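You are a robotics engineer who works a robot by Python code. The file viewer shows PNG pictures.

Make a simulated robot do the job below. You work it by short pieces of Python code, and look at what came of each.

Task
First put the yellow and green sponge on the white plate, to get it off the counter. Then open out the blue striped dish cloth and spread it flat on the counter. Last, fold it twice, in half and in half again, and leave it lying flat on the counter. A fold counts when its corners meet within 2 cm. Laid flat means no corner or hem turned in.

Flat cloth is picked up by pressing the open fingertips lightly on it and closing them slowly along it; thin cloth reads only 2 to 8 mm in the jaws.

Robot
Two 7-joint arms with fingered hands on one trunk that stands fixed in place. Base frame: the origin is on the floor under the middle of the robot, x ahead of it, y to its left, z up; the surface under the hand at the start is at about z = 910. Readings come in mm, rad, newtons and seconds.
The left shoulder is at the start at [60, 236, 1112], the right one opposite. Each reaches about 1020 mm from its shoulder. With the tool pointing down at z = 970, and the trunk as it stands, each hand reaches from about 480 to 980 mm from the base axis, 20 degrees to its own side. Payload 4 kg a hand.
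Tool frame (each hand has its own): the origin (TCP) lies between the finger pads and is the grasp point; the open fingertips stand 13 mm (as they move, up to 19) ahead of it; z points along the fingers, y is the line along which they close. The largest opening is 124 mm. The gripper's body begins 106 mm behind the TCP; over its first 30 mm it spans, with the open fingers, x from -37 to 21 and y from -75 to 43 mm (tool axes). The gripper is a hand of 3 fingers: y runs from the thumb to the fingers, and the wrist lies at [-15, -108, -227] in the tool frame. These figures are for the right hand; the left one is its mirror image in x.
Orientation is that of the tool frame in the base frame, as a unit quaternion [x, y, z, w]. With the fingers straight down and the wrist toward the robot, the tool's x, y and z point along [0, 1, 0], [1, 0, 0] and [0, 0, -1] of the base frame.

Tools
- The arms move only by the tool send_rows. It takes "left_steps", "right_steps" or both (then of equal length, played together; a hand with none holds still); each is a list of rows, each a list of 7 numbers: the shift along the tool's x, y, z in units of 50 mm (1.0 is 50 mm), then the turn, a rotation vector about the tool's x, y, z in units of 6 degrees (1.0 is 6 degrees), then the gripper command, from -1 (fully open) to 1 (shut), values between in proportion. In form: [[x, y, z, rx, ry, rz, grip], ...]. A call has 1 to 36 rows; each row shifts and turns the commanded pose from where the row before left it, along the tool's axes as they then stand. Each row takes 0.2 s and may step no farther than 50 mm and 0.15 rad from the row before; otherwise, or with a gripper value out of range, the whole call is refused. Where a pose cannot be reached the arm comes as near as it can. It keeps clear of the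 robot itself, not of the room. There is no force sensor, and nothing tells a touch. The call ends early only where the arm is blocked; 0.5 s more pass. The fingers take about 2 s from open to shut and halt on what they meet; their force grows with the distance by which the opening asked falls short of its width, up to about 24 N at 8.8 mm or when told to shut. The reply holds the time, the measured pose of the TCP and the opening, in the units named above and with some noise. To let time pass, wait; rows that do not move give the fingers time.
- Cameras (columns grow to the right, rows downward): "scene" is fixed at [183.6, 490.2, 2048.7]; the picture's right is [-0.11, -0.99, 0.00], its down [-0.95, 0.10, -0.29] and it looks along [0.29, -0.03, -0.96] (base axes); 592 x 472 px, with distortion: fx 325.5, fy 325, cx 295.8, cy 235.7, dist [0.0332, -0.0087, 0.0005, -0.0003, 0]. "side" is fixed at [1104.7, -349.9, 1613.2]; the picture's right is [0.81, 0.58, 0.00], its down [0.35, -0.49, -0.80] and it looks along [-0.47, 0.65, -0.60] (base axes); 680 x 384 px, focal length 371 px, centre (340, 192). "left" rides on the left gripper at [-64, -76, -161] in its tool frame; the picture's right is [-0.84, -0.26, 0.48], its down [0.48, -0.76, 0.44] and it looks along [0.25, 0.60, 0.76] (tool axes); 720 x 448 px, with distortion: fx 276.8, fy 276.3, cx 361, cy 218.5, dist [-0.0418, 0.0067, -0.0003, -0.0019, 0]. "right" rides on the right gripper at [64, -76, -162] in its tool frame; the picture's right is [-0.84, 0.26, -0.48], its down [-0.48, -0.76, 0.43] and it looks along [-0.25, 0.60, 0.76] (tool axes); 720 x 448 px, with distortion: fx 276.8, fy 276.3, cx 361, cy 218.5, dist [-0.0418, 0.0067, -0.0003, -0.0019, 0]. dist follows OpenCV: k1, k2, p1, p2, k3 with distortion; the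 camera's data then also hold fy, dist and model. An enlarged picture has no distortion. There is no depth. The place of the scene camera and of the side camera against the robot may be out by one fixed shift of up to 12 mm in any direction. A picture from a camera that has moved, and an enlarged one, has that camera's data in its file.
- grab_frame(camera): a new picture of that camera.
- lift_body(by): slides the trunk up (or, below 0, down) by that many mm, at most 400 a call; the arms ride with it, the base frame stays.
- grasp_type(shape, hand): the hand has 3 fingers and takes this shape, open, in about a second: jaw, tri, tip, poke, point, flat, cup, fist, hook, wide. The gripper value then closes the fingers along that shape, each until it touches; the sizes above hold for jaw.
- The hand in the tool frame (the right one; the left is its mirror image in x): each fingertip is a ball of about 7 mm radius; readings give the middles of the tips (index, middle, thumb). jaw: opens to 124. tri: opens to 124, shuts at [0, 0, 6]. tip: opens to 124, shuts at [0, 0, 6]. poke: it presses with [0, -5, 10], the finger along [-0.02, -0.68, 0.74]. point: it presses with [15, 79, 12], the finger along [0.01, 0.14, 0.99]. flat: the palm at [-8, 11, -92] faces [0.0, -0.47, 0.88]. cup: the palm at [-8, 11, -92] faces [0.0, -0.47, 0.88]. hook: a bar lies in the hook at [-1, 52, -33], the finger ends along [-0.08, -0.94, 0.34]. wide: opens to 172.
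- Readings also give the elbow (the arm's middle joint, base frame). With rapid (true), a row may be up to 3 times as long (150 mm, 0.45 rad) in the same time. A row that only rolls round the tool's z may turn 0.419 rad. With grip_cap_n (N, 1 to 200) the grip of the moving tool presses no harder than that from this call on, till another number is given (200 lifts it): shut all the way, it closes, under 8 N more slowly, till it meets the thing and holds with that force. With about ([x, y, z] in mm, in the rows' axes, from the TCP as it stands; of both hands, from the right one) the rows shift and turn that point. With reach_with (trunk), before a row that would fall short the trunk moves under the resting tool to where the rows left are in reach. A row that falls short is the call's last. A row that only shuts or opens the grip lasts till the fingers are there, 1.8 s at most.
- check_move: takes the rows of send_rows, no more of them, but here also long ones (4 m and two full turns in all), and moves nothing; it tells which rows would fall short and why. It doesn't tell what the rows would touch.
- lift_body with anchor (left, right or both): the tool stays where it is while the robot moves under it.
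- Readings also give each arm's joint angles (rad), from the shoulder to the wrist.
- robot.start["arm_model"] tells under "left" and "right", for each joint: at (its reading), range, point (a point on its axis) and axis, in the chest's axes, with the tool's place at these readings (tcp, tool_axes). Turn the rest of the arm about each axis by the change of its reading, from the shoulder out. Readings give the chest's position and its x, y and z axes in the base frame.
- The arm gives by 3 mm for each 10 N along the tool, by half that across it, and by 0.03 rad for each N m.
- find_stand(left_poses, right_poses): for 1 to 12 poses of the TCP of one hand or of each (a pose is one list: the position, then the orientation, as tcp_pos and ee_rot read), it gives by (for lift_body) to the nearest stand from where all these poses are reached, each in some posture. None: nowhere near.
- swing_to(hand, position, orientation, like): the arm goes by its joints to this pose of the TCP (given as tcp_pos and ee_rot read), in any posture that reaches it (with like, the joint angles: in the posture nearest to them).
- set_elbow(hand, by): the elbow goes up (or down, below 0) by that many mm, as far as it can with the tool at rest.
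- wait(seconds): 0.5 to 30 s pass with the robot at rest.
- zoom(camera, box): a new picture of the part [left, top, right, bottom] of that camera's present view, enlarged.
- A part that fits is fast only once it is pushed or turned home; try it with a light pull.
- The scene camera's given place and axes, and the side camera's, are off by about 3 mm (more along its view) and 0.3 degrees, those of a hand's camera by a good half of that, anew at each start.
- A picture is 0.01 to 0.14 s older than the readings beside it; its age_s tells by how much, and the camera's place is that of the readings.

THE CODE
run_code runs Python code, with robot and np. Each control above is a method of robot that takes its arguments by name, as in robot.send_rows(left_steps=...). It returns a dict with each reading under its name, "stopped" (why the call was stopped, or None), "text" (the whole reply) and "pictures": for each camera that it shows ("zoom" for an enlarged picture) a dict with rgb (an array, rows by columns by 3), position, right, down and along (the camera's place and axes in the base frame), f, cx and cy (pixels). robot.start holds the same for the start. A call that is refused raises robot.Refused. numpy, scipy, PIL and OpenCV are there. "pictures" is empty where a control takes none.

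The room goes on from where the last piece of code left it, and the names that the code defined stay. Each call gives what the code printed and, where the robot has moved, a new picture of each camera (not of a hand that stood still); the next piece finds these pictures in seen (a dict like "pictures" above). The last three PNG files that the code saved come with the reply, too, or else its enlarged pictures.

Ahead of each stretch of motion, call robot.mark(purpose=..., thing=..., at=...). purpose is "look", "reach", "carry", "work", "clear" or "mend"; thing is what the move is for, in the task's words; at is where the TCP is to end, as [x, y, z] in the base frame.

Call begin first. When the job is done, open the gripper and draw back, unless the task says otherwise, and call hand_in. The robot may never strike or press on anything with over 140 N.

Request:
begin()

```text
The code runs in /workdir/runs/start0.
time: 0.0
left_tcp_pos: [477.3, 524.4, 1196.8]
left_ee_rot: [0.707, 0.707, -0.001, 0.0]
left_finger_gap: 123.5
left_shape: jaw
left_fingertips: [[-8.2, 70.1, 5.3], [9.1, 68.3, 4.4], [-0.1, -68.7, 2.6]]
left_joint angles: [0.236, -0.15, -0.246, 1.824, 0.012, 0.74, -0.618]
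left_elbow: [36.4, 378.3, 1484.1]
right_tcp_pos: [665.0, 12.6, 1161.9]
right_ee_rot: [0.707, 0.707, -0.001, 0.0]
right_finger_gap: 123.6
right_shape: jaw
right_fingertips: [[8.3, 68.8, 4.5], [-8.9, 69.9, 4.6], [0.4, -68.9, 2.4]]
right_joint angles: [-0.806, 0.565, -0.353, 1.511, -0.6, 0.745, 0.805]
right_elbow: [239.5, -186.8, 1467.8]
trunk travel left (down, up): [-475.0, 115.0]
chest position: [1.6, 1.4, 1111.2]
chest axes: [[1.0, -0.0002, -0.0014], [0.0002, 1.0, -0.0011], [0.0014, 0.0011, 1.0]]
at 0 s; pictures: scene, right, left, side
```

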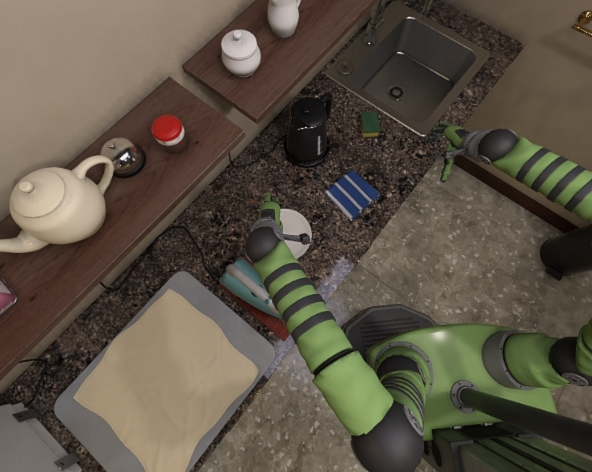

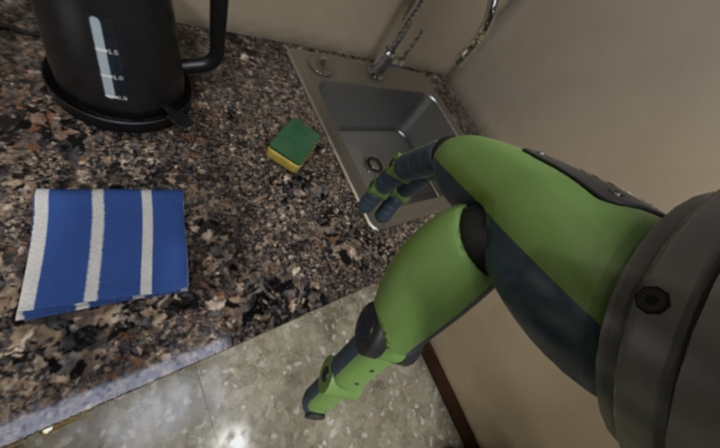

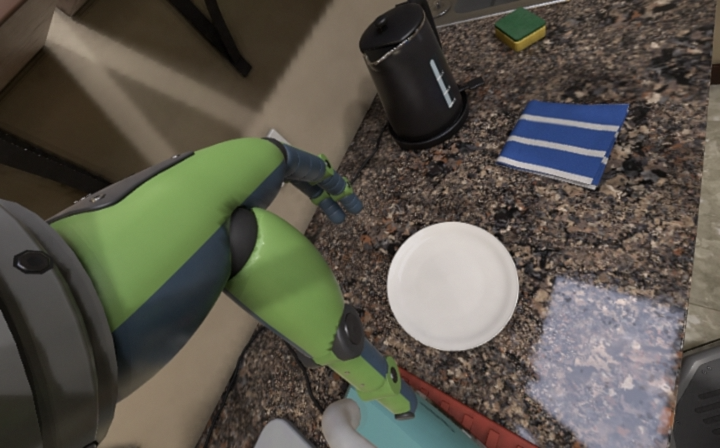

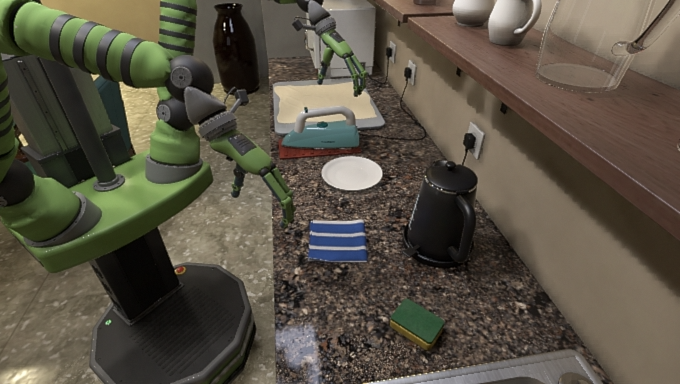

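```python
import json
print(robot.start.keys())
for k,v in robot.start['pictures'].items():
    print(k,{a:(b if a!='rgb' else b.shape) for a,b in v.items()})
print(json.dumps(robot.start['arm_model'],default=str))
z1=robot.zoom(camera='scene',box=[300,150,410,240])
z2=robot.zoom(camera='side',box=[280,195,400,275])
z3=robot.zoom(camera='right',box=[0,160,220,340])
print(z3['text'])
```

```text
dict_keys(['stopped', 'text', 'time', 'left_tcp_pos', 'left_ee_rot', 'left_finger_gap', 'left_shape', 'left_fingertips', 'left_joint angles', 'left_elbow', 'right_tcp_pos', 'right_ee_rot', 'right_finger_gap', 'right_shape', 'right_fingertips', 'right_joint angles', 'right_elbow', 'trunk travel left (down, up)', 'chest position', 'chest axes', 'pictures', 'arm_model'])
scene {'position': array([ 183.6,  490.2, 2048.7]), 'right': array([-0.1072, -0.9942,  0.    ]), 'down': array([-0.9506,  0.1025, -0.2929]), 'along': array([ 0.2912, -0.0314, -0.9561]), 'f': 325.5, 'cx': 295.8, 'cy': 235.7, 'fy': 325.0, 'dist': array([ 0.0332, -0.0087,  0.0005, -0.0003,  0.    ]), 'model': 'radial', 'age_s': 0.03, 'rgb': (472, 592, 3)}
right {'position': array([ 589.3,   76.7, 1324.1]), 'right': array([ 0.2558, -0.8369,  0.4839]), 'down': array([-0.7611, -0.4829, -0.433 ]), 'along': array([ 0.596 , -0.2576, -0.7605]), 'f': 276.8, 'cx': 361.0, 'cy': 218.5, 'fy': 276.3, 'dist': array([-0.0418,  0.0067, -0.0003, -0.0019,  0.    ]), 'model': 'radial', 'age_s': 0.037, 'rgb': (448, 720, 3)}
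left {'position': array([ 402.2,  461.2, 1358. ]), 'right': array([-0.2562, -0.8382, -0.4814]), 'down': array([-0.7613,  0.4818, -0.434 ]), 'along': array([ 0.5957,  0.2553, -0.7615]), 'f': 276.8, 'cx': 361.0, 'cy': 218.5, 'fy': 276.3, 'dist': array([-0.0418,  0.0067, -0.0003, -0.0019,  0.    ]), 'model': 'radial', 'age_s': 0.025, 'rgb': (448, 720, 3)}
side {'position': array([1104.7, -349.9, 1613.2]), 'right': array([0.8129, 0.5824, 0.    ]), 'down': array([ 0.3495, -0.4879, -0.7999]), 'along': array([-0.4658,  0.6503, -0.6001]), 'f': 370.9, 'cx': 340.0, 'cy': 192.0, 'age_s': 0.054, 'rgb': (384, 680, 3)}
{"left": {"at": [0.23597, -0.14975, -0.24679, 1.82474, 0.01187, 0.74072, -0.61837], "range": [[-2.25147, 2.25147], [-1.46608, 2.05949], [-2.56563, 2.56563], [0.03491, 2.56563], [-2.86234, 2.86234], [-2.00713, 2.00713], [-3.00197, 3.00197]], "point": [[58.6, 175.5, -161.1], [58.4, 234.4, 0.6], [40.9, 270.8, 112.9], [34.5, 374.7, 373.9], [142.7, 437.6, 379.0], [365.9, 536.4, 314.3], [408.2, 536.4, 258.5]], "axis": [[-0.0013, 0.3419, 0.9398], [-0.2333, 0.9137, -0.3327], [0.1465, -0.3052, -0.941], [-0.4611, 0.8205, -0.3379], [-0.8839, -0.3912, 0.2563], [-0.462, 0.8155, -0.3487], [-0.6034, -0.0008, 0.7975]], "slides": [false, false, false, false, false, false, false], "tcp": [474.0, 521.5, 87.8], "tool_axes": [[0.0004, 1.0, 0.0013], [1.0, -0.0004, 0.002], [0.002, 0.0013, -1.0]]}, "right": {"at": [-0.80704, 0.56566, -0.35256, 1.51198, -0.60022, 0.74578, 0.80512], "range": [[-2.25147, 2.25147], [-1.46608, 2.05949], [-2.56563, 2.56563], [0.03491, 2.56563], [-2.86234, 2.86234], [-2.00713, 2.00713], [-3.00197, 3.00197]], "point": [[58.6, -177.6, -161.5], [58.4, -236.8, 0.1], [102.5, -228.1, 110.6], [236.6, -188.7, 354.4], [346.5, -128.7, 355.8], [553.1, -5.1, 279.6], [595.4, -5.0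, 223.8]], "axis": [[0.0013, 0.3439, -0.939], [-0.7226, 0.6494, 0.2368], [0.3693, 0.0731, 0.9264], [-0.4764, 0.8708, 0.1212], [0.8183, 0.4895, -0.3014], [-0.5749, 0.6936, -0.4341], [0.6034, 0.001, -0.7974]], "slides": [false, false, false, false, false, false, false], "tcp": [661.2, 10.3, 53.2], "tool_axes": [[0.0, 1.0, 0.0013], [1.0, 0.0, 0.002], [0.002, 0.0013, -1.0]]}}
2.36 times; it has an f, cx and cy of its own
at 0 s; pictures: 002_zoom.png, 003_zoom.png, 004_zoom.png
```

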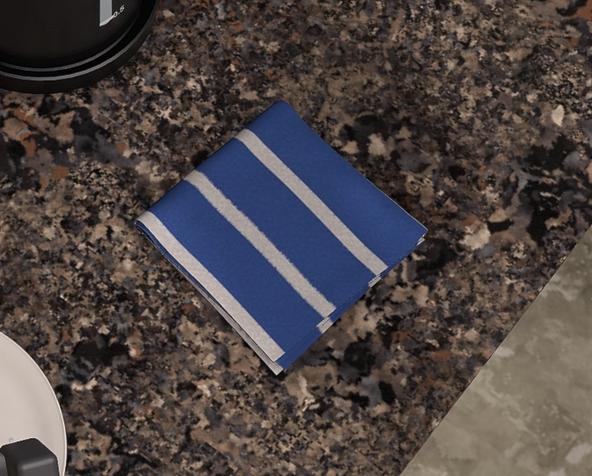

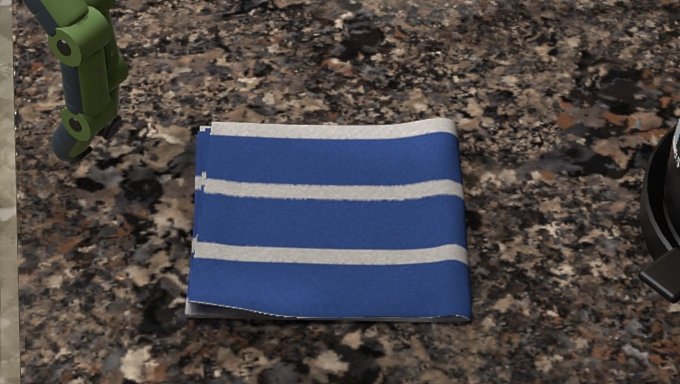

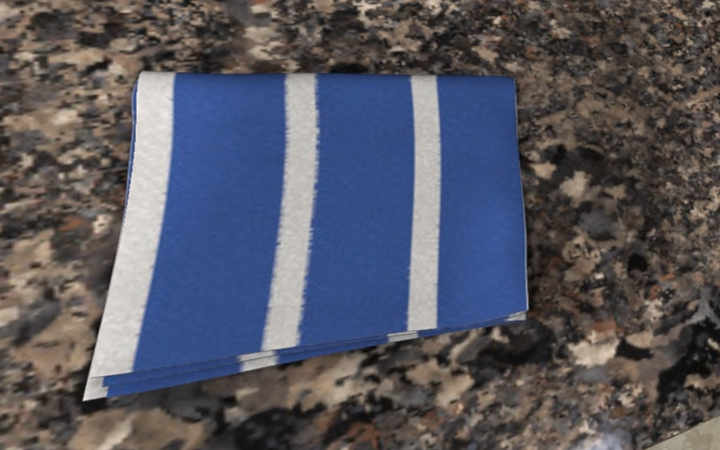

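```python
import cv2
from PIL import Image
from scipy.spatial.transform import Rotation as R, Slerp
np.set_printoptions(precision=1,suppress=True,linewidth=150)
def ray(p,u,v):
    if 'dist' in p and p['dist'] is not None:
        K=np.array([[p['f'],0,p['cx']],[0,p.get('fy',p['f']),p['cy']],[0,0,1.]])
        x,y=cv2.undistortPointsIter(np.array([[[u,v]]],float),K,np.array(p['dist'],float),None,None,(3,100,1e-9))[0,0]
    else:
        x=(u-p['cx'])/p['f']; y=(v-p['cy'])/p.get('fy',p['f'])
    d=np.array(p['along'])+x*np.array(p['right'])+y*np.array(p['down'])
    return np.array(p['position'],float),d/np.linalg.norm(d)
def hit(p,u,v,z=910):
    o,d=ray(p,u,v); return o+d*(z-o[2])/d[2]
def proj(p,P):
    P=np.atleast_2d(np.array(P,float))-p['position']
    X=P@p['right'];Y=P@p['down'];Z=P@p['along']
    x=X/Z;y=Y/Z
    if 'dist' in p and p['dist'] is not None:
        k1,k2,p1,p2,k3=p['dist'];r2=x*x+y*y
        f=1+k1*r2+k2*r2*r2+k3*r2**3
        x,y=x*f+2*p1*x*y+p2*(r2+2*x*x),y*f+p1*(r2+2*y*y)+2*p2*x*y
    return np.stack([p['f']*x+p['cx'],p.get('fy',p['f'])*y+p['cy']],-1)
def tri(*obs):
    A=np.zeros((3,3));b=np.zeros(3);rs=[]
    for p,u,v in obs:
        o,d=ray(p,u,v);M=np.eye(3)-np.outer(d,d);A+=M;b+=M@o;rs.append((o,M))
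    X=np.linalg.solve(A,b)
    return X,[round(float(np.linalg.norm(M@(X-o))),1) for o,M in rs]
S=robot.start['pictures']
Z1,Z2,Z3=[z['pictures']['zoom'] for z in (z1,z2,z3)]
print({a:b for a,b in Z1.items() if a!='rgb'})
z4=robot.zoom(camera='left',box=[480,80,650,210]);Z4=z4['pictures']['zoom']
print('FL',tri((Z1,281,375),(Z2,199,127),(Z3,83,401)))
print('FR',tri((Z1,426,238),(Z2,186,316),(Z3,525,320)))
print('BR',tri((Z1,282,100),(Z2,470,318),(Z3,515,77)))
print('BL',tri((Z1,137,221),(Z2,455,121),(Z3,138,73)))
for nm,p,pts in [('scene',Z1,[(281,375),(426,238),(282,100),(137,221)]),('side',Z2,[(199,127),(186,316),(470,318),(455,121)]),('right',Z3,[(83,401),(525,320),(515,77),(138,73)])]:
    print(nm,[hit(p,*q,912) for q in pts])
print('edge',hit(Z1,592,224),hit(Z1,402,475),hit(S['side'],276,383),hit(S['side'],271,130))
```

```text
{'position': array([ 183.6,  490.2, 2048.7]), 'right': array([-0.1, -1. ,  0. ]), 'down': array([-1. ,  0.1, -0.3]), 'along': array([ 0.3, -0. , -1. ]), 'f': 1722.7, 'cx': -16.5, 'cy': 453.3, 'age_s': 0.03}
FL (array([573. , 244.6, 912.6]), [9.8, 2.7, 7.3])
FR (array([663.2, 124.3, 914.1]), [8.3, 2.1, 6.4])
BR (array([784.5, 208.4, 915.3]), [9.0, 3.2, 6.1])
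BL (array([697. , 328.7, 920.4]), [9.0, 4.0, 5.3])
scene [array([564.5, 239.7, 912. ]), array([656.4, 119.8, 912. ]), array([776.8, 205.2, 912. ]), array([691.8, 324.3, 912. ])]
side [array([573.8, 247.5, 912. ]), array([663.3, 127.2, 912. ]), array([785.5, 213.1, 912. ]), array([694.4, 340.6, 912. ])]
right [array([579.6, 248.3, 912. ]), array([669.4, 127.5, 912. ]), array([792.7, 211.9, 912. ]), array([704.7, 336.3, 912. ])]
edge [655.2  -1.8 910. ] [484.  167.9 910. ] [ 808.6 -142.5  910. ] [ 86.3 590.2 910. ]
at 0 s; pictures: 005_zoom.png
```

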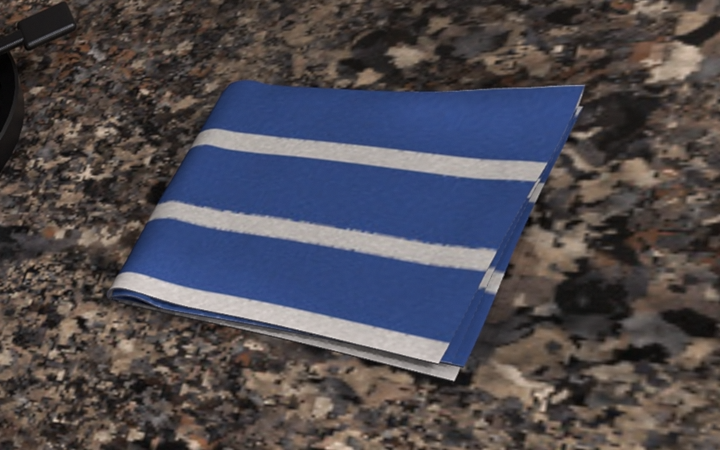

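```python
a=robot.zoom(camera='left',box=[560,155,615,195])
b=robot.zoom(camera='left',box=[490,140,560,185])
c=robot.zoom(camera='side',box=[300,240,380,270])
```

```text
at 0 s; pictures: 006_zoom.png, 007_zoom.png, 008_zoom.png
```

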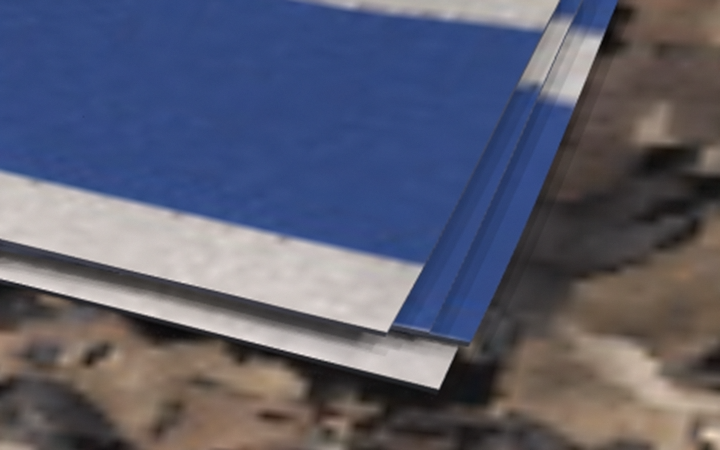

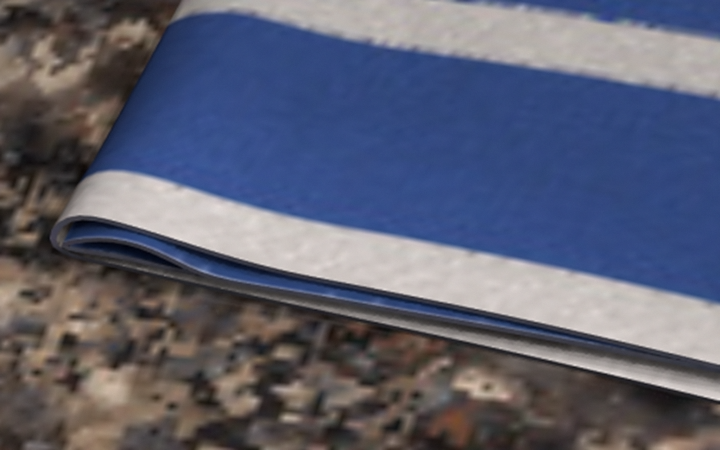

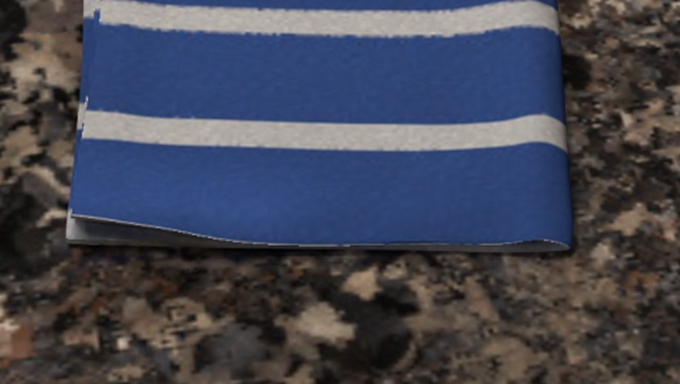

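```python
a=robot.zoom(camera='right',box=[0,275,90,335])
b=robot.zoom(camera='right',box=[130,260,210,310])
c=robot.zoom(camera='left',box=[590,90,650,140])
```

```text
at 0 s; pictures: 009_zoom.png, 010_zoom.png, 011_zoom.png
```

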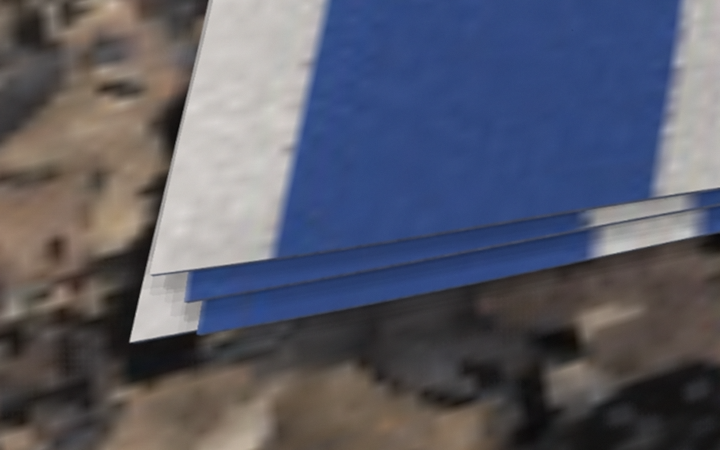

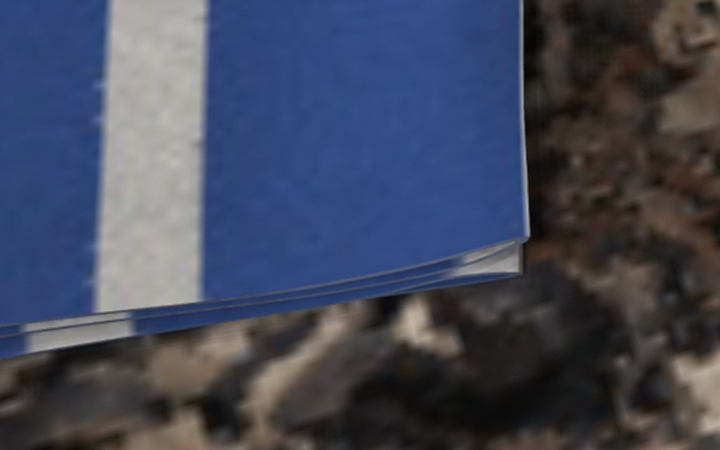

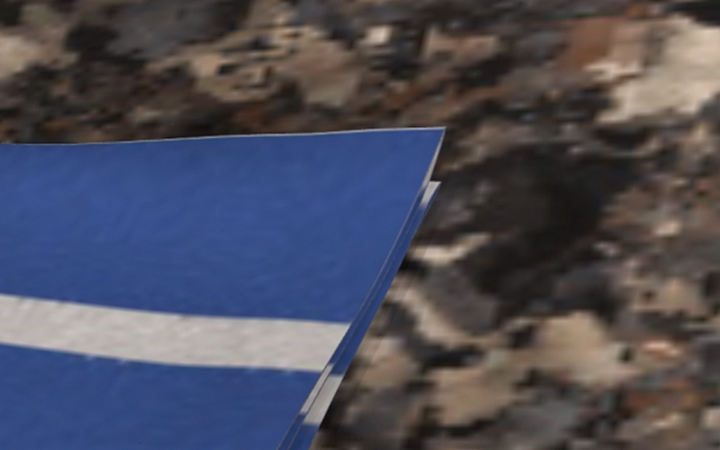

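```python
U=np.array([0.702,-0.712,0]);U/=np.linalg.norm(U);V=np.array([-U[1],U[0],0]);ZZ=np.array([0,0,1.])
def W(u,v,z=910): return U*u+V*v+ZZ*z
def C(P): P=np.array(P,float); return np.array([P@U,P@V,P[2]])
def ortho(p,u0=-150,u1=750,v0=420,v1=1100,z=910,s=1.2,grid=50,shift=(0,0,0)):
    us=np.arange(u0,u1,1/s);vs=np.arange(v1,v0,-1/s)
    uu,vv=np.meshgrid(us,vs)
    P=uu[...,None]*U+vv[...,None]*V+z*ZZ-np.array(shift)
    P=P.reshape(-1,3)
    q=proj(p,P)
    D=(P-p['position']);Z=D@p['along']
    bad=(Z<=0)|(np.hypot(D@p['right'],D@p['down'])>1.9*Z)
    q[bad]=-100
    q=q.reshape(len(vs),len(us),2).astype(np.float32)
    im=cv2.remap(np.ascontiguousarray(p['rgb']),q[...,0],q[...,1],cv2.INTER_CUBIC)
    if grid:
        ov=im.copy()
        for u in range(int(np.ceil(u0/grid))*grid,int(u1),grid):
            x=int(round((u-u0)*s));cv2.line(ov,(x,0),(x,im.shape[0]),(255,255,0),1)
        for v in range(int(np.ceil(v0/grid))*grid,int(v1),grid):
            y=int(round((v1-v)*s));cv2.line(ov,(0,y),(im.shape[1],y),(255,255,0),1)
        im=cv2.addWeighted(im,0.75,ov,0.25,0)
        for u in range(int(np.ceil(u0/grid))*grid,int(u1),grid):
            cv2.putText(im,str(u),(int((u-u0)*s)+2,12),0,0.4,(255,255,0),1)
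        for v in range(int(np.ceil(v0/grid))*grid,int(v1),grid):
            cv2.putText(im,str(v),(2,int((v1-v)*s)-2),0,0.4,(255,255,0),1)
    return im
def save(im,n): Image.fromarray(im).save(n)
zs=robot.zoom(camera='scene',box=[200,70,460,300])['pictures']['zoom']
save(ortho(zs),'o_scene.png');save(ortho(S['right']),'o_right.png');save(ortho(S['left']),'o_left.png')
```

```text
at 0 s; pictures: o_scene.png, o_right.png, o_left.png
```

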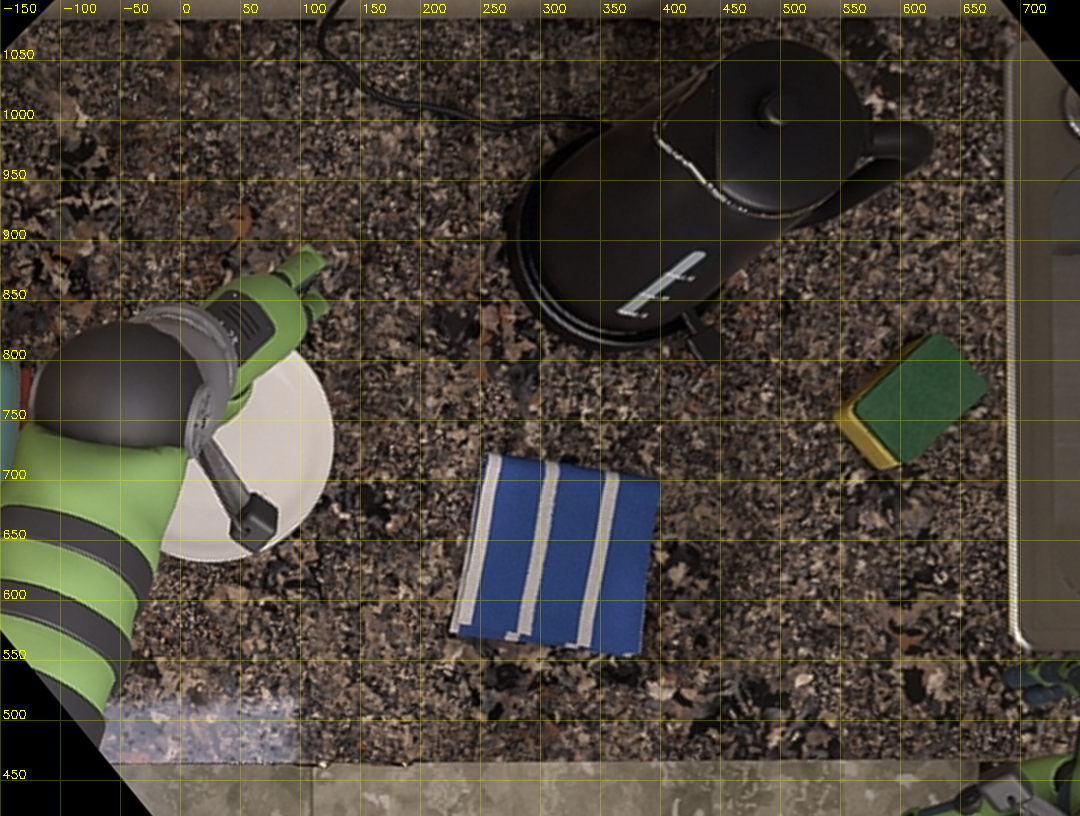

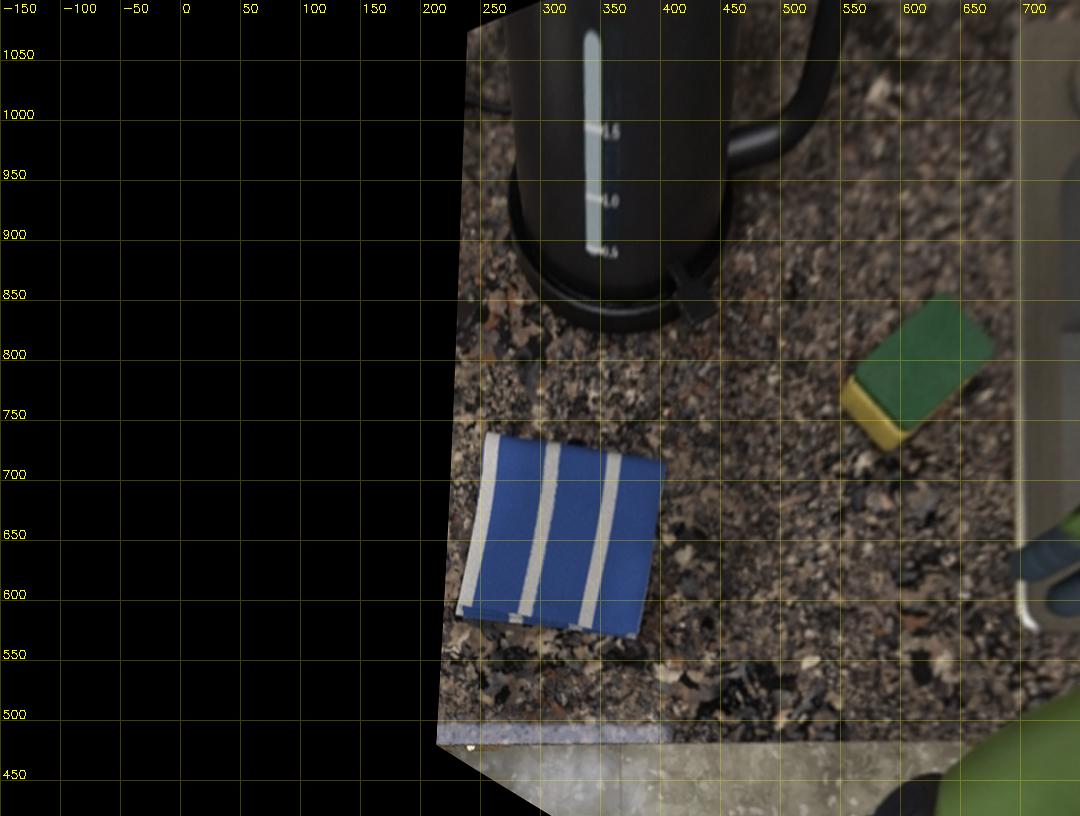

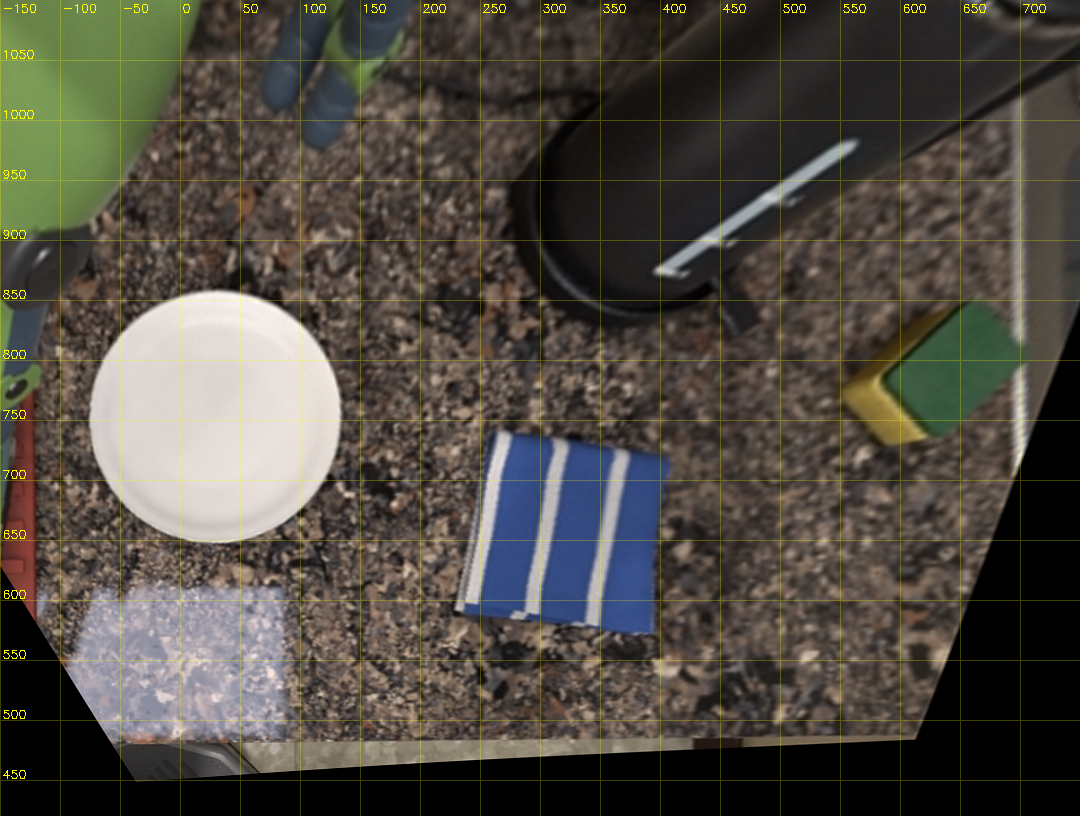

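```python
def gray(im): return cv2.GaussianBlur(cv2.cvtColor(im,cv2.COLOR_RGB2GRAY).astype(np.float32),(0,0),1.2)
def match(pa,pb,uc,vc,z=910,h=35,m=25,s=2,sa=(0,0,0),sb=(0,0,0)):
    A=gray(ortho(pa,uc-h,uc+h,vc-h,vc+h,z,s,0,sa));B=gray(ortho(pb,uc-h-m,uc+h+m,vc-h-m,vc+h+m,z,s,0,sb))
    r=cv2.matchTemplate(B,A,cv2.TM_CCOEFF_NORMED);_,mx,_,(x,y)=cv2.minMaxLoc(r)
    dx=dy=0
    if 0<x<r.shape[1]-1 and 0<y<r.shape[0]-1:
        dx=(r[y,x-1]-r[y,x+1])/(2*(r[y,x-1]-2*r[y,x]+r[y,x+1]));dy=(r[y-1,x]-r[y+1,x])/(2*(r[y-1,x]-2*r[y,x]+r[y+1,x]))
    return (x+dx)/s-m,-((y+dy)/s-m),mx
zr=robot.zoom(camera='right',box=[0,100,400,400])['pictures']['zoom']
zl=robot.zoom(camera='left',box=[420,0,720,260])['pictures']['zoom']
zd=robot.zoom(camera='side',box=[260,150,560,384])['pictures']['zoom']
for uc,vc in [(290,535),(300,785),(450,600),(450,720),(540,650),(400,530),(500,780)]:
    du,dv,mx=match(zr,zl,uc,vc)
    a=proj(zr,W(uc,vc))[0];b=proj(zl,W(uc+du,vc+dv))[0]
    X,e=tri((zr,*a),(zl,*b))
    print(uc,vc,'L-R',np.array([du,dv]),round(mx,2),'tri',C(X),e,'scene-R',np.array(match(zr,zs,uc,vc)),'side-R',np.array(match(zr,zd,uc,vc)))
s1=robot.zoom(camera='side',box=[380,285,460,360])['pictures']['zoom']
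s2=robot.zoom(camera='right',box=[255,110,335,180])['pictures']['zoom']
s3=robot.zoom(camera='scene',box=[270,80,400,180])['pictures']['zoom']
```

```text
290 535 L-R [-1.6  4.1] 0.98 tri [290. 537. 907.] [1.7, 1.7] scene-R [ -5.6 -14.2   1. ] side-R [-5.3 -5.8  1. ]
300 785 L-R [-2.5  5.3] 0.98 tri [299.7 790.4 905.5] [1.7, 1.7] scene-R [ -6.2 -13.1   1. ] side-R [-5.  -3.7  1. ]
450 600 L-R [-1.6  4.7] 0.99 tri [451.6 603.  905.9] [1.8, 1.8] scene-R [ -5.7 -14.3   1. ] side-R [-4.5 -5.9  1. ]
450 720 L-R [-1.8  5.2] 0.99 tri [451.8 724.7 905.3] [1.8, 1.8] scene-R [ -5.9 -13.9   1. ] side-R [-4.1 -4.9  1. ]
540 650 L-R [-1.6  5.1] 0.99 tri [543.1 654.  905.1] [1.9, 1.9] scene-R [ -6.  -14.4   1. ] side-R [-3.8 -5.8  1. ]
400 530 L-R [-1.5  4.4] 0.99 tri [400.9 532.2 906.6] [1.8, 1.8] scene-R [ -5.6 -14.4   1. ] side-R [-4.9 -6.2  1. ]
500 780 L-R [-1.8  5.7] 0.99 tri [502.7 786.  904.8] [1.8, 1.8] scene-R [ -6.  -13.9   1. ] side-R [-3.5 -4.4  1. ]
at 0 s; pictures: 016_zoom.png, 017_zoom.png, 018_zoom.png
```

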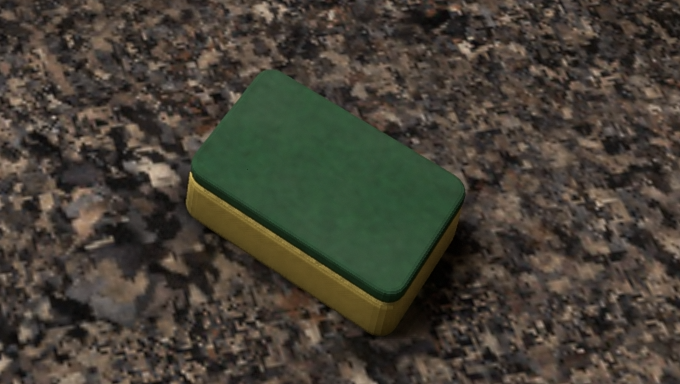

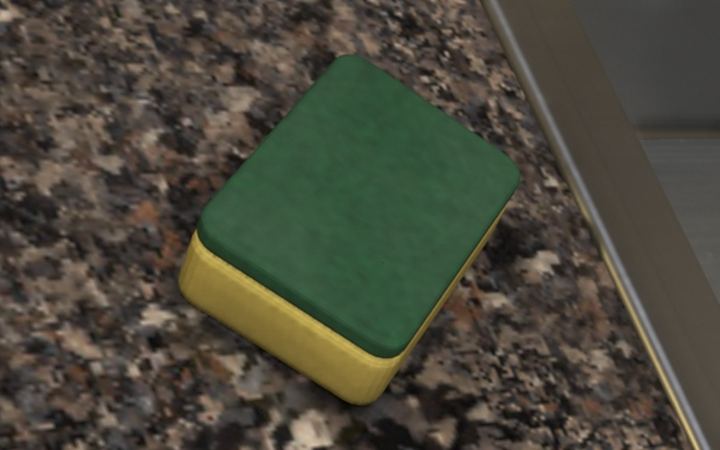

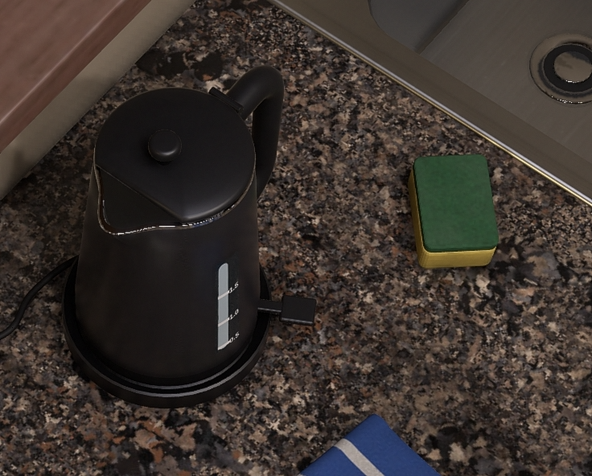

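```python
SH={'scene':W(5.2,12.5,0),'side':W(3.8,3.5,0)}
def fixp(p,name):
    q=dict(p);q['position']=np.array(p['position'])+SH[name];return q
s1f,s3f=fixp(s1,'side'),fixp(s3,'scene')
cs=[]
for a,b,c in [((268,66),(345,50),(416,154)),((468,187),(524,167),(485,153)),((392,296),(390,354),(498,247)),((187,167),(196,225),(424,250))]:
    print(tri((s2,*b),(s3f,*c)))
print('side', [hit(s1f,*q,940) for q in [(268,66),(468,187),(392,296),(187,167)]])
print('right',[hit(s2,*q,940) for q in [(345,50),(524,167),(390,354),(196,225)]])
print('scene',[hit(s3f,*q,940) for q in [(416,154),(485,153),(498,247),(424,250)]])
sdf=fixp(S['side'],'side');scf=fixp(S['scene'],'scene')
X=tri((s3f,163,143),(sdf,451,163));print('kettle knob',X,C(X[0]))
X=tri((s3f,316,311),(S['left'],481,81),(S['right'],186,122));print('switch',X,C(X[0]))
X=tri((s3f,270,75),(sdf,468,207));print('handle',X,C(X[0]))
for z in (910,920,930):
  print(z,'plate',C(hit(sdf,352,172,z)),C(hit(S['left'],454,285,z)))
# shelf corners
print('shelf',tri((scf,245,131),(sdf,408,20)))
# arm model
AM=robot.start['arm_model']
def fk(hand,q,chest=None):
    m=AM[hand];Rm=np.eye(3);t=np.zeros(3);pts=[];axs=[]
    for i in range(7):
        a=np.array(m['axis'][i]);a/=np.linalg.norm(a);p=np.array(m['point'][i])
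        pts.append(Rm@p+t);axs.append(Rm@a)
        Ri=R.from_rotvec(a*(q[i]-m['at'][i])).as_matrix()
        t=Rm@(p-Ri@p)+t;Rm=Rm@Ri
    ch=np.array(robot.start['chest position']) if chest is None else np.array(chest)
    return Rm@np.array(m['tcp'])+t+ch,Rm@np.array(m['tool_axes']).T,np.array(pts)+ch,np.array(axs)
print(fk('left',robot.start['left_joint angles'])[:3])
```

```text
(array([1018.7,  143.6,  944.7]), [1.5, 1.5])
(array([1014.3,   82.4,  945.8]), [0.2, 0.2])
(array([919.5,  88. , 945.8]), [0.9, 0.9])
(array([928.6, 149.4, 939.1]), [1.6, 1.6])
side [array([929.9, 149.2, 940. ]), array([1022.9,  143.4,  940. ]), array([1018.1,   81.6,  940. ]), array([926.3,  85.5, 940. ])]
right [array([1022. ,  145.1,  940. ]), array([1021.1,   82.3,  940. ]), array([925.7,  87.9, 940. ]), array([929.8, 148.8, 940. ])]
scene [array([1023.9,  141.1,  940. ]), array([1018.4,   80.4,  940. ]), array([922.4,  86.4, 940. ]), array([926.2, 150.5, 940. ])]
kettle knob (array([ 895.2,  387.9, 1152.4]), [1.1, 1.1]) [ 352.3  909.8 1152.4]
switch (array([873.9, 260. , 948.7]), [6.6, 5.5, 2.3]) [428.4 804.8 948.7]
handle (array([ 974.6,  297. , 1118.8]), [2.5, 2.5]) [ 472.8  902.6 1118.8]
910 plate [ -3.  748.9 910. ] [ 25.6 737.4 910. ]
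920 plate [ 11.7 746.  920. ] [ 24.  734.5 920. ]
930 plate [ 26.4 743.1 930. ] [ 22.4 731.7 930. ]
shelf (array([ 661.7,  564.8, 1398.2]), [2.8, 2.8])
(array([ 476. ,  522.9, 1199.6]), array([[ 0.,  1.,  0.],
       [ 1., -0.,  0.],
       [ 0.,  0., -1.]]), array([[  60.2,  176.9,  950.1],
       [  60. ,  235.8, 1111.8],
       [  42.5,  272.2, 1224.1],
       [  36. ,  376.1, 1485.1],
       [ 144.2,  438.9, 1490.4],
       [ 367.5,  537.7, 1426. ],
       [ 409.9,  537.7, 1370.2]]))
at 0 s; pictures: none, as the robot has not moved
```

```python
def vz(o1,o2):
    A=[];b=[]
    for p,u,v in (o1,o2):
        o,d=ray(p,u,v);o=C(o);d=C(d)
        A.append([d[2],-d[1]]);b.append(d[2]*o[1]-d[1]*o[2])
    return np.linalg.solve(A,b)
print('shelf edge v,z',vz((scf,245,131),(sdf,679,207)),vz((scf,257,120),(sdf,560,122)))
def Rdown(yaw,pitch=0,roll=0):
    # tool y (thumb->fingers) heads 'yaw' deg from base x; pitch>0 leans the fingers' direction toward +y (wrist goes back)
    y=np.array([np.cos(np.radians(yaw)),np.sin(np.radians(yaw)),0]);z=np.array([0,0,-1.]);x=np.cross(y,z)
    return np.stack([x,y,z],1)@R.from_euler('x',-pitch,degrees=True).as_matrix()@R.from_euler('y',roll,degrees=True).as_matrix()
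last=dict(robot.start)
cmd={h:[np.array(robot.start[h+'_tcp_pos'],float),R.from_quat(robot.start[h+'_ee_rot']).as_matrix(),-1.] for h in('left','right')}
def seg(a,b,n=None,step=40,ang=0.13):
    d=np.linalg.norm(b[0]-a[0]);r=R.from_matrix(a[1].T@b[1]).as_rotvec()
    if n is None: n=int(max(1,np.ceil(d/step),np.ceil(np.linalg.norm(r)/ang)))
    return [[a[0]+(b[0]-a[0])*t,a[1]@R.from_rotvec(r*t).as_matrix(),a[2]+(b[2]-a[2])*t] for t in np.arange(1,n+1)/n]
def P_(p,Rm,g): return [np.array(p,float),np.array(Rm),float(g)]
def spline(a,wps,n=None,step=40,ang=0.13):
    # smooth path through waypoints, eased at both ends
    from scipy.interpolate import PchipInterpolator
    ws=[a]+wps
    L=[0]
    for p,q in zip(ws[:-1],ws[1:]):
        L.append(L[-1]+max(np.linalg.norm(q[0]-p[0])/step,R.from_matrix(p[1].T@q[1]).magnitude()/ang,1e-3))
    L=np.array(L)
    if n is None: n=int(np.ceil(L[-1]*1.2))+1
    t=np.arange(1,n+1)/n;t=0.65*t+0.35*(1-np.cos(np.pi*t))/2;t=np.clip(t*L[-1],0,L[-1])
    pp=PchipInterpolator(L,np.array([w[0] for w in ws]))(t)
    rr=Slerp(L,R.from_matrix(np.array([w[1] for w in ws])))(t).as_matrix()
    gg=np.interp(t,L,[w[2] for w in ws])
    return [[pp[i],rr[i],gg[i]] for i in range(n)]
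def rows(a,path):
    out=[]
    for b in path:
        d=a[1].T@(b[0]-a[0]);r=R.from_matrix(a[1].T@b[1]).as_rotvec()
        out.append([float(x) for x in (*(d/50),*(np.degrees(r)/6),np.clip(b[2],-1,1))]);a=b
    return out
LOG=[]
def show(r):
    global last
    last=r;LOG.append(r)
    for h in('left','right'):
        if h+'_tcp_pos' not in r: continue
        p=np.array(r[h+'_tcp_pos']);Rm=R.from_quat(r[h+'_ee_rot']).as_matrix()
        print(h,'uvz',C(p),'err',C(p-cmd[h][0]),'aerr %.1f'%np.degrees(R.from_matrix(cmd[h][1].T@Rm).magnitude()),'g %.2f'%cmd[h][2],'gap',r[h+'_finger_gap'],r[h+'_fingertips'],'q',r[h+'_joint angles'])
    print('t',r['time'],'stopped',r['stopped'],'chest',r.get('chest position'))
def go(left=None,right=None,check=False,**kw):
    ps={h:list(p) for h,p in(('left',left),('right',right)) if p}
    n=max(len(p) for p in ps.values())
    for p in ps.values(): p+= [p[-1]]*(n-len(p))
    args={h+'_steps':rows(cmd[h],p) for h,p in ps.items()}
    if check:
        r=robot.check_move(**args);print(r['text']);return r
    r=robot.send_rows(**args,**kw)
    for h,p in ps.items(): cmd[h]=[p[-1][0].copy(),p[-1][1].copy(),p[-1][2]]
    show(r);return r
SP=np.array([972,115,924.])
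for h in('left','right'):
  for yaw,pitch,roll in [(-3,0,0),(-3,15,0),(87,0,0),(-93,0,0),(-93,0,20),(-93,0,-20),(87,0,20),(87,0,-20)]:
    Rm=Rdown(yaw,pitch,roll)
    print(h,yaw,pitch,roll,'z',Rm[:,2]*100,end=' ')
    p=spline(cmd[h],[P_(SP+[-30,0,110],Rm,-1),P_(SP,Rm,-1)])
    go(**{h:p},check=True)
```

```text
shelf edge v,z [ 849.  1425.1] [ 845.9 1427.4]
left -3 0 0 z [   0.    0. -100.] left hand would fall short: row 18, 19, 20, 21 (row 18: the arm is stretched; short by 16.0 mm and 0.0 rad; no clear posture reaches the last pose from here; it does with the tool turned by [-0.035, -0.524, 0.0] rad about the base axes; with reach_with the robot looks for a place from which the rows are in reach)
left fingertips at the last pose, as now bent (base frame): [[1039.0, 102.0, 920.0], [1040.0, 119.0, 920.0], [902.0, 117.0, 923.0]]
left -3 15 0 z [ 25.8  -1.4 -96.6] every row is in reach
left fingertips at the last pose, as now bent (base frame): [[1039.0, 102.0, 938.0], [1039.0, 119.0, 938.0], [905.0, 117.0, 905.0]]
left 87 0 0 z [   0.    0. -100.] left hand would fall short: row 14, 15, 16, 17, 18, 19, 20 (row 14: the arm would meet the other arm; short by 15.0 mm and 0.052 rad; no clear posture reaches the last pose from here; with reach_with the robot looks for a place from which the rows are in reach)
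left fingertips at the last pose, as now bent (base frame): [[983.0, 182.0, 920.0], [966.0, 183.0, 920.0], [968.0, 45.0, 923.0]]
left -93 0 0 z [   0.    0. -100.] left hand would fall short: row 14, 15, 16, 17, 18, 19, 20 (row 14: the arm is stretched; short by 30.0 mm and 0.087 rad; no clear posture reaches the last pose from here; with reach_with the robot looks for a place from which the rows are in reach)
left fingertips at the last pose, as now bent (base frame): [[960.0, 45.0, 920.0], [977.0, 45.0, 920.0], [975.0, 183.0, 923.0]]
left -93 0 20 z [ 34.2  -1.8 -94. ] left hand would fall short: row 16, 17, 18, 19, 20 (row 16: the arm is stretched; short by 8.0 mm and 0.035 rad; no clear posture reaches the last pose from here; with reach_with the robot looks for a place from which the rows are in reach)
left fingertips at the last pose, as now bent (base frame): [[962.0, 45.0, 918.0], [977.0, 44.0, 924.0], [975.0, 183.0, 924.0]]
left -93 0 -20 z [-34.2   1.8 -94. ] left hand would fall short: row 12, 13, 14, 15, 16, 17, 18, 19, 20, 23 (row 12: the arm is stretched; short by 19.0 mm and 0.052 rad; no clear posture reaches the last pose from here; with reach_with the robot looks for a place from which the rows are in reach)
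left fingertips at the last pose, as now bent (base frame): [[958.0, 45.0, 923.0], [974.0, 44.0, 917.0], [974.0, 183.0, 924.0]]
left 87 0 20 z [-34.2   1.8 -94. ] left hand would fall short: row 13, 14, 15, 16, 17, 18, 19, 20, 21 (row 13: the arm is stretched; short by 34.0 mm and 0.087 rad; no clear posture reaches the last pose from here; with reach_with the robot looks for a place from which the rows are in reach)
left fingertips at the last pose, as now bent (base frame): [[981.0, 182.0, 918.0], [965.0, 183.0, 924.0], [967.0, 45.0, 923.0]]
left 87 0 -20 z [ 34.2  -1.8 -94. ] left hand would fall short: row 17, 18, 19, 20, 21, 22, 23, 24 (row 17: the arm is stretched; short by 19.0 mm and 0.07 rad; no clear posture reaches the last pose from here; with reach_with the robot looks for a place from which the rows are in reach)
left fingertips at the last pose, as now bent (base frame): [[984.0, 182.0, 923.0], [968.0, 183.0, 917.0], [968.0, 45.0, 923.0]]
right -3 0 0 z [   0.    0. -100.] right hand would fall short: row 6, 7, 8, 9, 10, 11, 14 (row 6: the arm is stretched; short by 7.0 mm and 0.0 rad; no clear posture reaches the last pose from here; with reach_with the robot looks for a place from which the rows are in reach)
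right fingertips at the last pose, as now bent (base frame): [[1040.0, 119.0, 922.0], [1039.0, 102.0, 922.0], [902.0, 118.0, 924.0]]
right -3 15 0 z [ 25.8  -1.4 -96.6] right hand would fall short: row 8, 9, 10, 11, 13 (row 8: the arm is stretched; short by 18.0 mm and 0.017 rad; no clear posture reaches the last pose from here; with reach_with the robot looks for a place from which the rows are in reach)
right fingertips at the last pose, as now bent (base frame): [[1039.0, 119.0, 940.0], [1038.0, 102.0, 940.0], [905.0, 118.0, 907.0]]
right 87 0 0 z [   0.    0. -100.] right hand would fall short: row 8, 9, 10, 11, 12, 13, 14, 15 (row 8: the arm is stretched; short by 10.0 mm and 0.035 rad; no clear posture reaches the last pose from here; with reach_with the robot looks for a place from which the rows are in reach)
right fingertips at the last pose, as now bent (base frame): [[966.0, 184.0, 921.0], [983.0, 183.0, 921.0], [967.0, 46.0, 924.0]]
right -93 0 0 z [   0.    0. -100.] right hand would fall short: row 7, 8, 9, 10, 11, 12, 13, 14, 15, 16 (row 7: the arm is stretched; short by 8.0 mm and 0.035 rad; no clear posture reaches the last pose from here; with reach_with the robot looks for a place from which the rows are in reach)
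right fingertips at the last pose, as now bent (base frame): [[975.0, 45.0, 921.0], [958.0, 46.0, 921.0], [974.0, 184.0, 925.0]]
right -93 0 20 z [ 34.2  -1.8 -94. ] right hand would fall short: row 9, 10, 11, 12, 13, 14, 15, 16 (row 9: the arm is stretched; short by 20.0 mm and 0.105 rad; no clear posture reaches the last pose from here; with reach_with the robot looks for a place from which the rows are in reach)
right fingertips at the last pose, as now bent (base frame): [[976.0, 45.0, 924.0], [960.0, 46.0, 918.0], [975.0, 183.0, 925.0]]
right -93 0 -20 z [-34.2   1.8 -94. ] right hand would fall short: row 6, 7, 8, 9, 10, 11, 12, 13, 14, 15, 16, 17, 20 (row 6: the arm is stretched; short by 7.0 mm and 0.035 rad; no clear posture reaches the last pose from here; with reach_with the robot looks for a place from which the rows are in reach)
right fingertips at the last pose, as now bent (base frame): [[973.0, 45.0, 919.0], [957.0, 46.0, 925.0], [974.0, 183.0, 925.0]]
right 87 0 20 z [-34.2   1.8 -94. ] right hand would fall short: row 7, 8, 9, 10, 11, 12, 13, 14, 15 (row 7: the arm is stretched; short by 7.0 mm and 0.035 rad; no clear posture reaches the last pose from here; with reach_with the robot looks for a place from which the rows are in reach)
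right fingertips at the last pose, as now bent (base frame): [[965.0, 184.0, 925.0], [981.0, 183.0, 919.0], [967.0, 46.0, 925.0]]
right 87 0 -20 z [ 34.2  -1.8 -94. ] right hand would fall short: row 10, 11, 12, 13, 14, 15 (row 10: the arm is stretched; short by 18.0 mm and 0.087 rad; no clear posture reaches the last pose from here; with reach_with the robot looks for a place from which the rows are in reach)
right fingertips at the last pose, as now bent (base frame): [[968.0, 184.0, 919.0], [984.0, 183.0, 925.0], [968.0, 46.0, 924.0]]
at 0 s; pictures: scene, side
```

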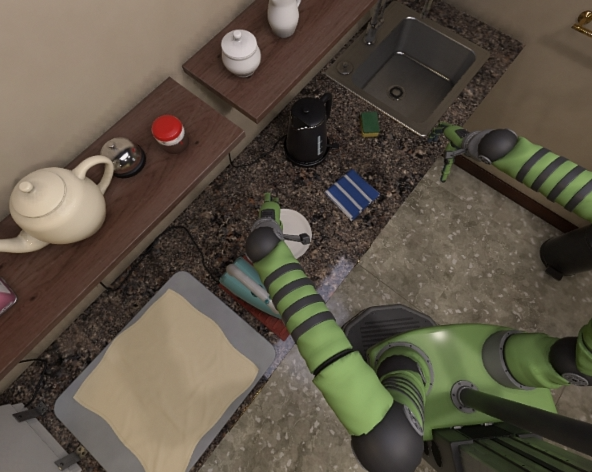

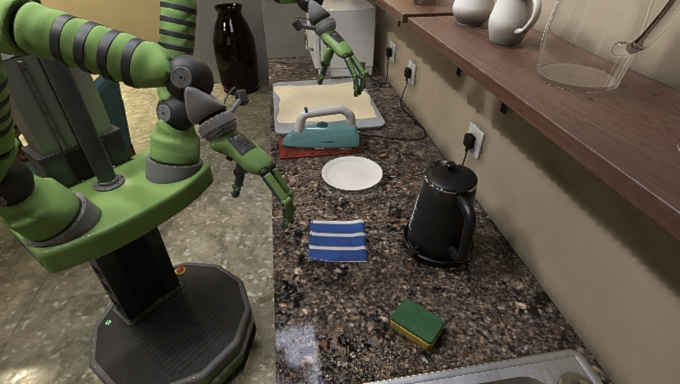

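```python
WR={}
for h in('left','right'):
    m=AM[h];A=np.array(m['tool_axes']);WR[h]=A@(np.array(m['point'][5])-np.array(m['tcp']))
    ds=[]
    for e in (0.035,0.2,0.35,0.5):
        q=list(m['at']);q[3]=e;f=fk(h,q);ds.append(np.linalg.norm(f[2][5]-f[2][1]))
    print(h,WR[h],np.array(ds))
SHO={'left':np.array([60,235.8,1111.8]),'right':np.array([60,-235.4,1111.3])}
def wdist(h,p): return np.linalg.norm(p[0]+p[1]@WR[h]-SHO[h])
def handpts(h,p):
    s=1 if h=='right' else -1
    o=(1-p[2])/2*62
    L=[((8*s,7+o,5),8),((-9*s,7+o,5),8),((0,-7-o,5),8),((0,30+o*0.75,-25),20),((0,35+o*0.55,-55),22),((0,20,-100),35),((0,-25-o*0.6,-35),14),((0,-35-o*0.3,-75),22),((-8*s,-20,-125),40),((-10*s,-60,-165),42),((64*s,-76,-162),25),((-15*s,-108,-227),55)]
    return np.array([p[0]+p[1]@np.array(a,float) for a,r in L]),np.array([r for a,r in L])
KC=np.array([898,386.])
def clear(h,p):
    X,r=handpts(h,p);out={}
    rad=np.interp(X[:,2],[908,935,940,1135,1155],[94,94,83,68,20])
    dh=np.linalg.norm(X[:,:2]-KC,axis=1)-rad;dz=X[:,2]-1155
    out['kettle']=np.min(np.where(dz>0,np.hypot(np.maximum(dh-48,0),dz),dh)-r)
    H=np.array([[975,297,z] for z in range(960,1125,20)]);out['handle']=np.min(np.linalg.norm(X[:,None]-H[None],axis=2)-r[:,None])-18
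    H=np.array([[874,265,947],[878,290,947]]);out['switch']=np.min(np.linalg.norm(X[:,None]-H[None],axis=2)-r[:,None])-15
    out['shelf']=np.min(np.hypot(np.maximum(846-X@V,0),np.maximum(np.maximum(1390-X[:,2],X[:,2]-1650),0))-r)
    return out
def report(h,path):
    cs=[clear(h,p) for p in path]
    print(h,len(path),'rows; wrist max %.0f'%max(wdist(h,p) for p in path),{k:round(min(c[k] for c in cs)) for k in cs[0]})
for pitch in (4,6,8,10):
    Rg=Rdown(-3,pitch)
    p=spline(cmd['left'],[P_([730,270,1160],Rdown(-2,8),-1),P_([900,135,1050],Rdown(-3,pitch+2),-1),P_([958,116,985],Rg,-1),P_([971,115,934],Rg,-1)])
    print(pitch);report('left',p);go(left=p,check=True)
```

```text
left [  15.2 -107.7 -226.7] [770.3 773.  771.  764.6]
right [ -15.1 -107.6 -226.6] [770.2 773.  770.9 764.5]
4
left 24 rows; wrist max 796 {'kettle': 72, 'handle': 103, 'switch': 122, 'shelf': 121}
left hand would fall short: row 21, 22, 23 (row 21: the arm is stretched; short by 9.0 mm and 0.0 rad; no clear posture reaches the last pose from here; it does with the tool turned by [-0.035, -0.524, 0.0] rad about the base axes; with reach_with the robot looks for a place from which the rows are in reach)
left fingertips at the last pose, as now bent (base frame): [[1039.0, 102.0, 935.0], [1040.0, 119.0, 935.0], [902.0, 118.0, 928.0]]
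6
left 24 rows; wrist max 788 {'kettle': 72, 'handle': 104, 'switch': 122, 'shelf': 121}
left hand would fall short: row 22, 23 (row 22: the arm is stretched; short by 18.0 mm and 0.0 rad; no clear posture reaches the last pose from here; it does with the tool turned by [-0.035, -0.524, 0.0] rad about the base axes; with reach_with the robot looks for a place from which the rows are in reach)
left fingertips at the last pose, as now bent (base frame): [[1039.0, 102.0, 938.0], [1040.0, 119.0, 938.0], [902.0, 118.0, 926.0]]
8
left 24 rows; wrist max 781 {'kettle': 72, 'handle': 105, 'switch': 121, 'shelf': 121}
left hand would fall short: row 23 (row 23: the arm is stretched; short by 12.0 mm and 0.0 rad; no clear posture reaches the last pose from here; it does with the tool turned by [-0.035, -0.524, 0.0] rad about the base axes; with reach_with the robot looks for a place from which the rows are in reach)
left fingertips at the last pose, as now bent (base frame): [[1039.0, 102.0, 940.0], [1040.0, 119.0, 940.0], [902.0, 118.0, 924.0]]
10
left 24 rows; wrist max 773 {'kettle': 72, 'handle': 105, 'switch': 121, 'shelf': 121}
every row is in reach
left fingertips at the last pose, as now bent (base frame): [[1039.0, 102.0, 942.0], [1040.0, 119.0, 942.0], [903.0, 118.0, 921.0]]
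at 0 s; pictures: scene, side
```

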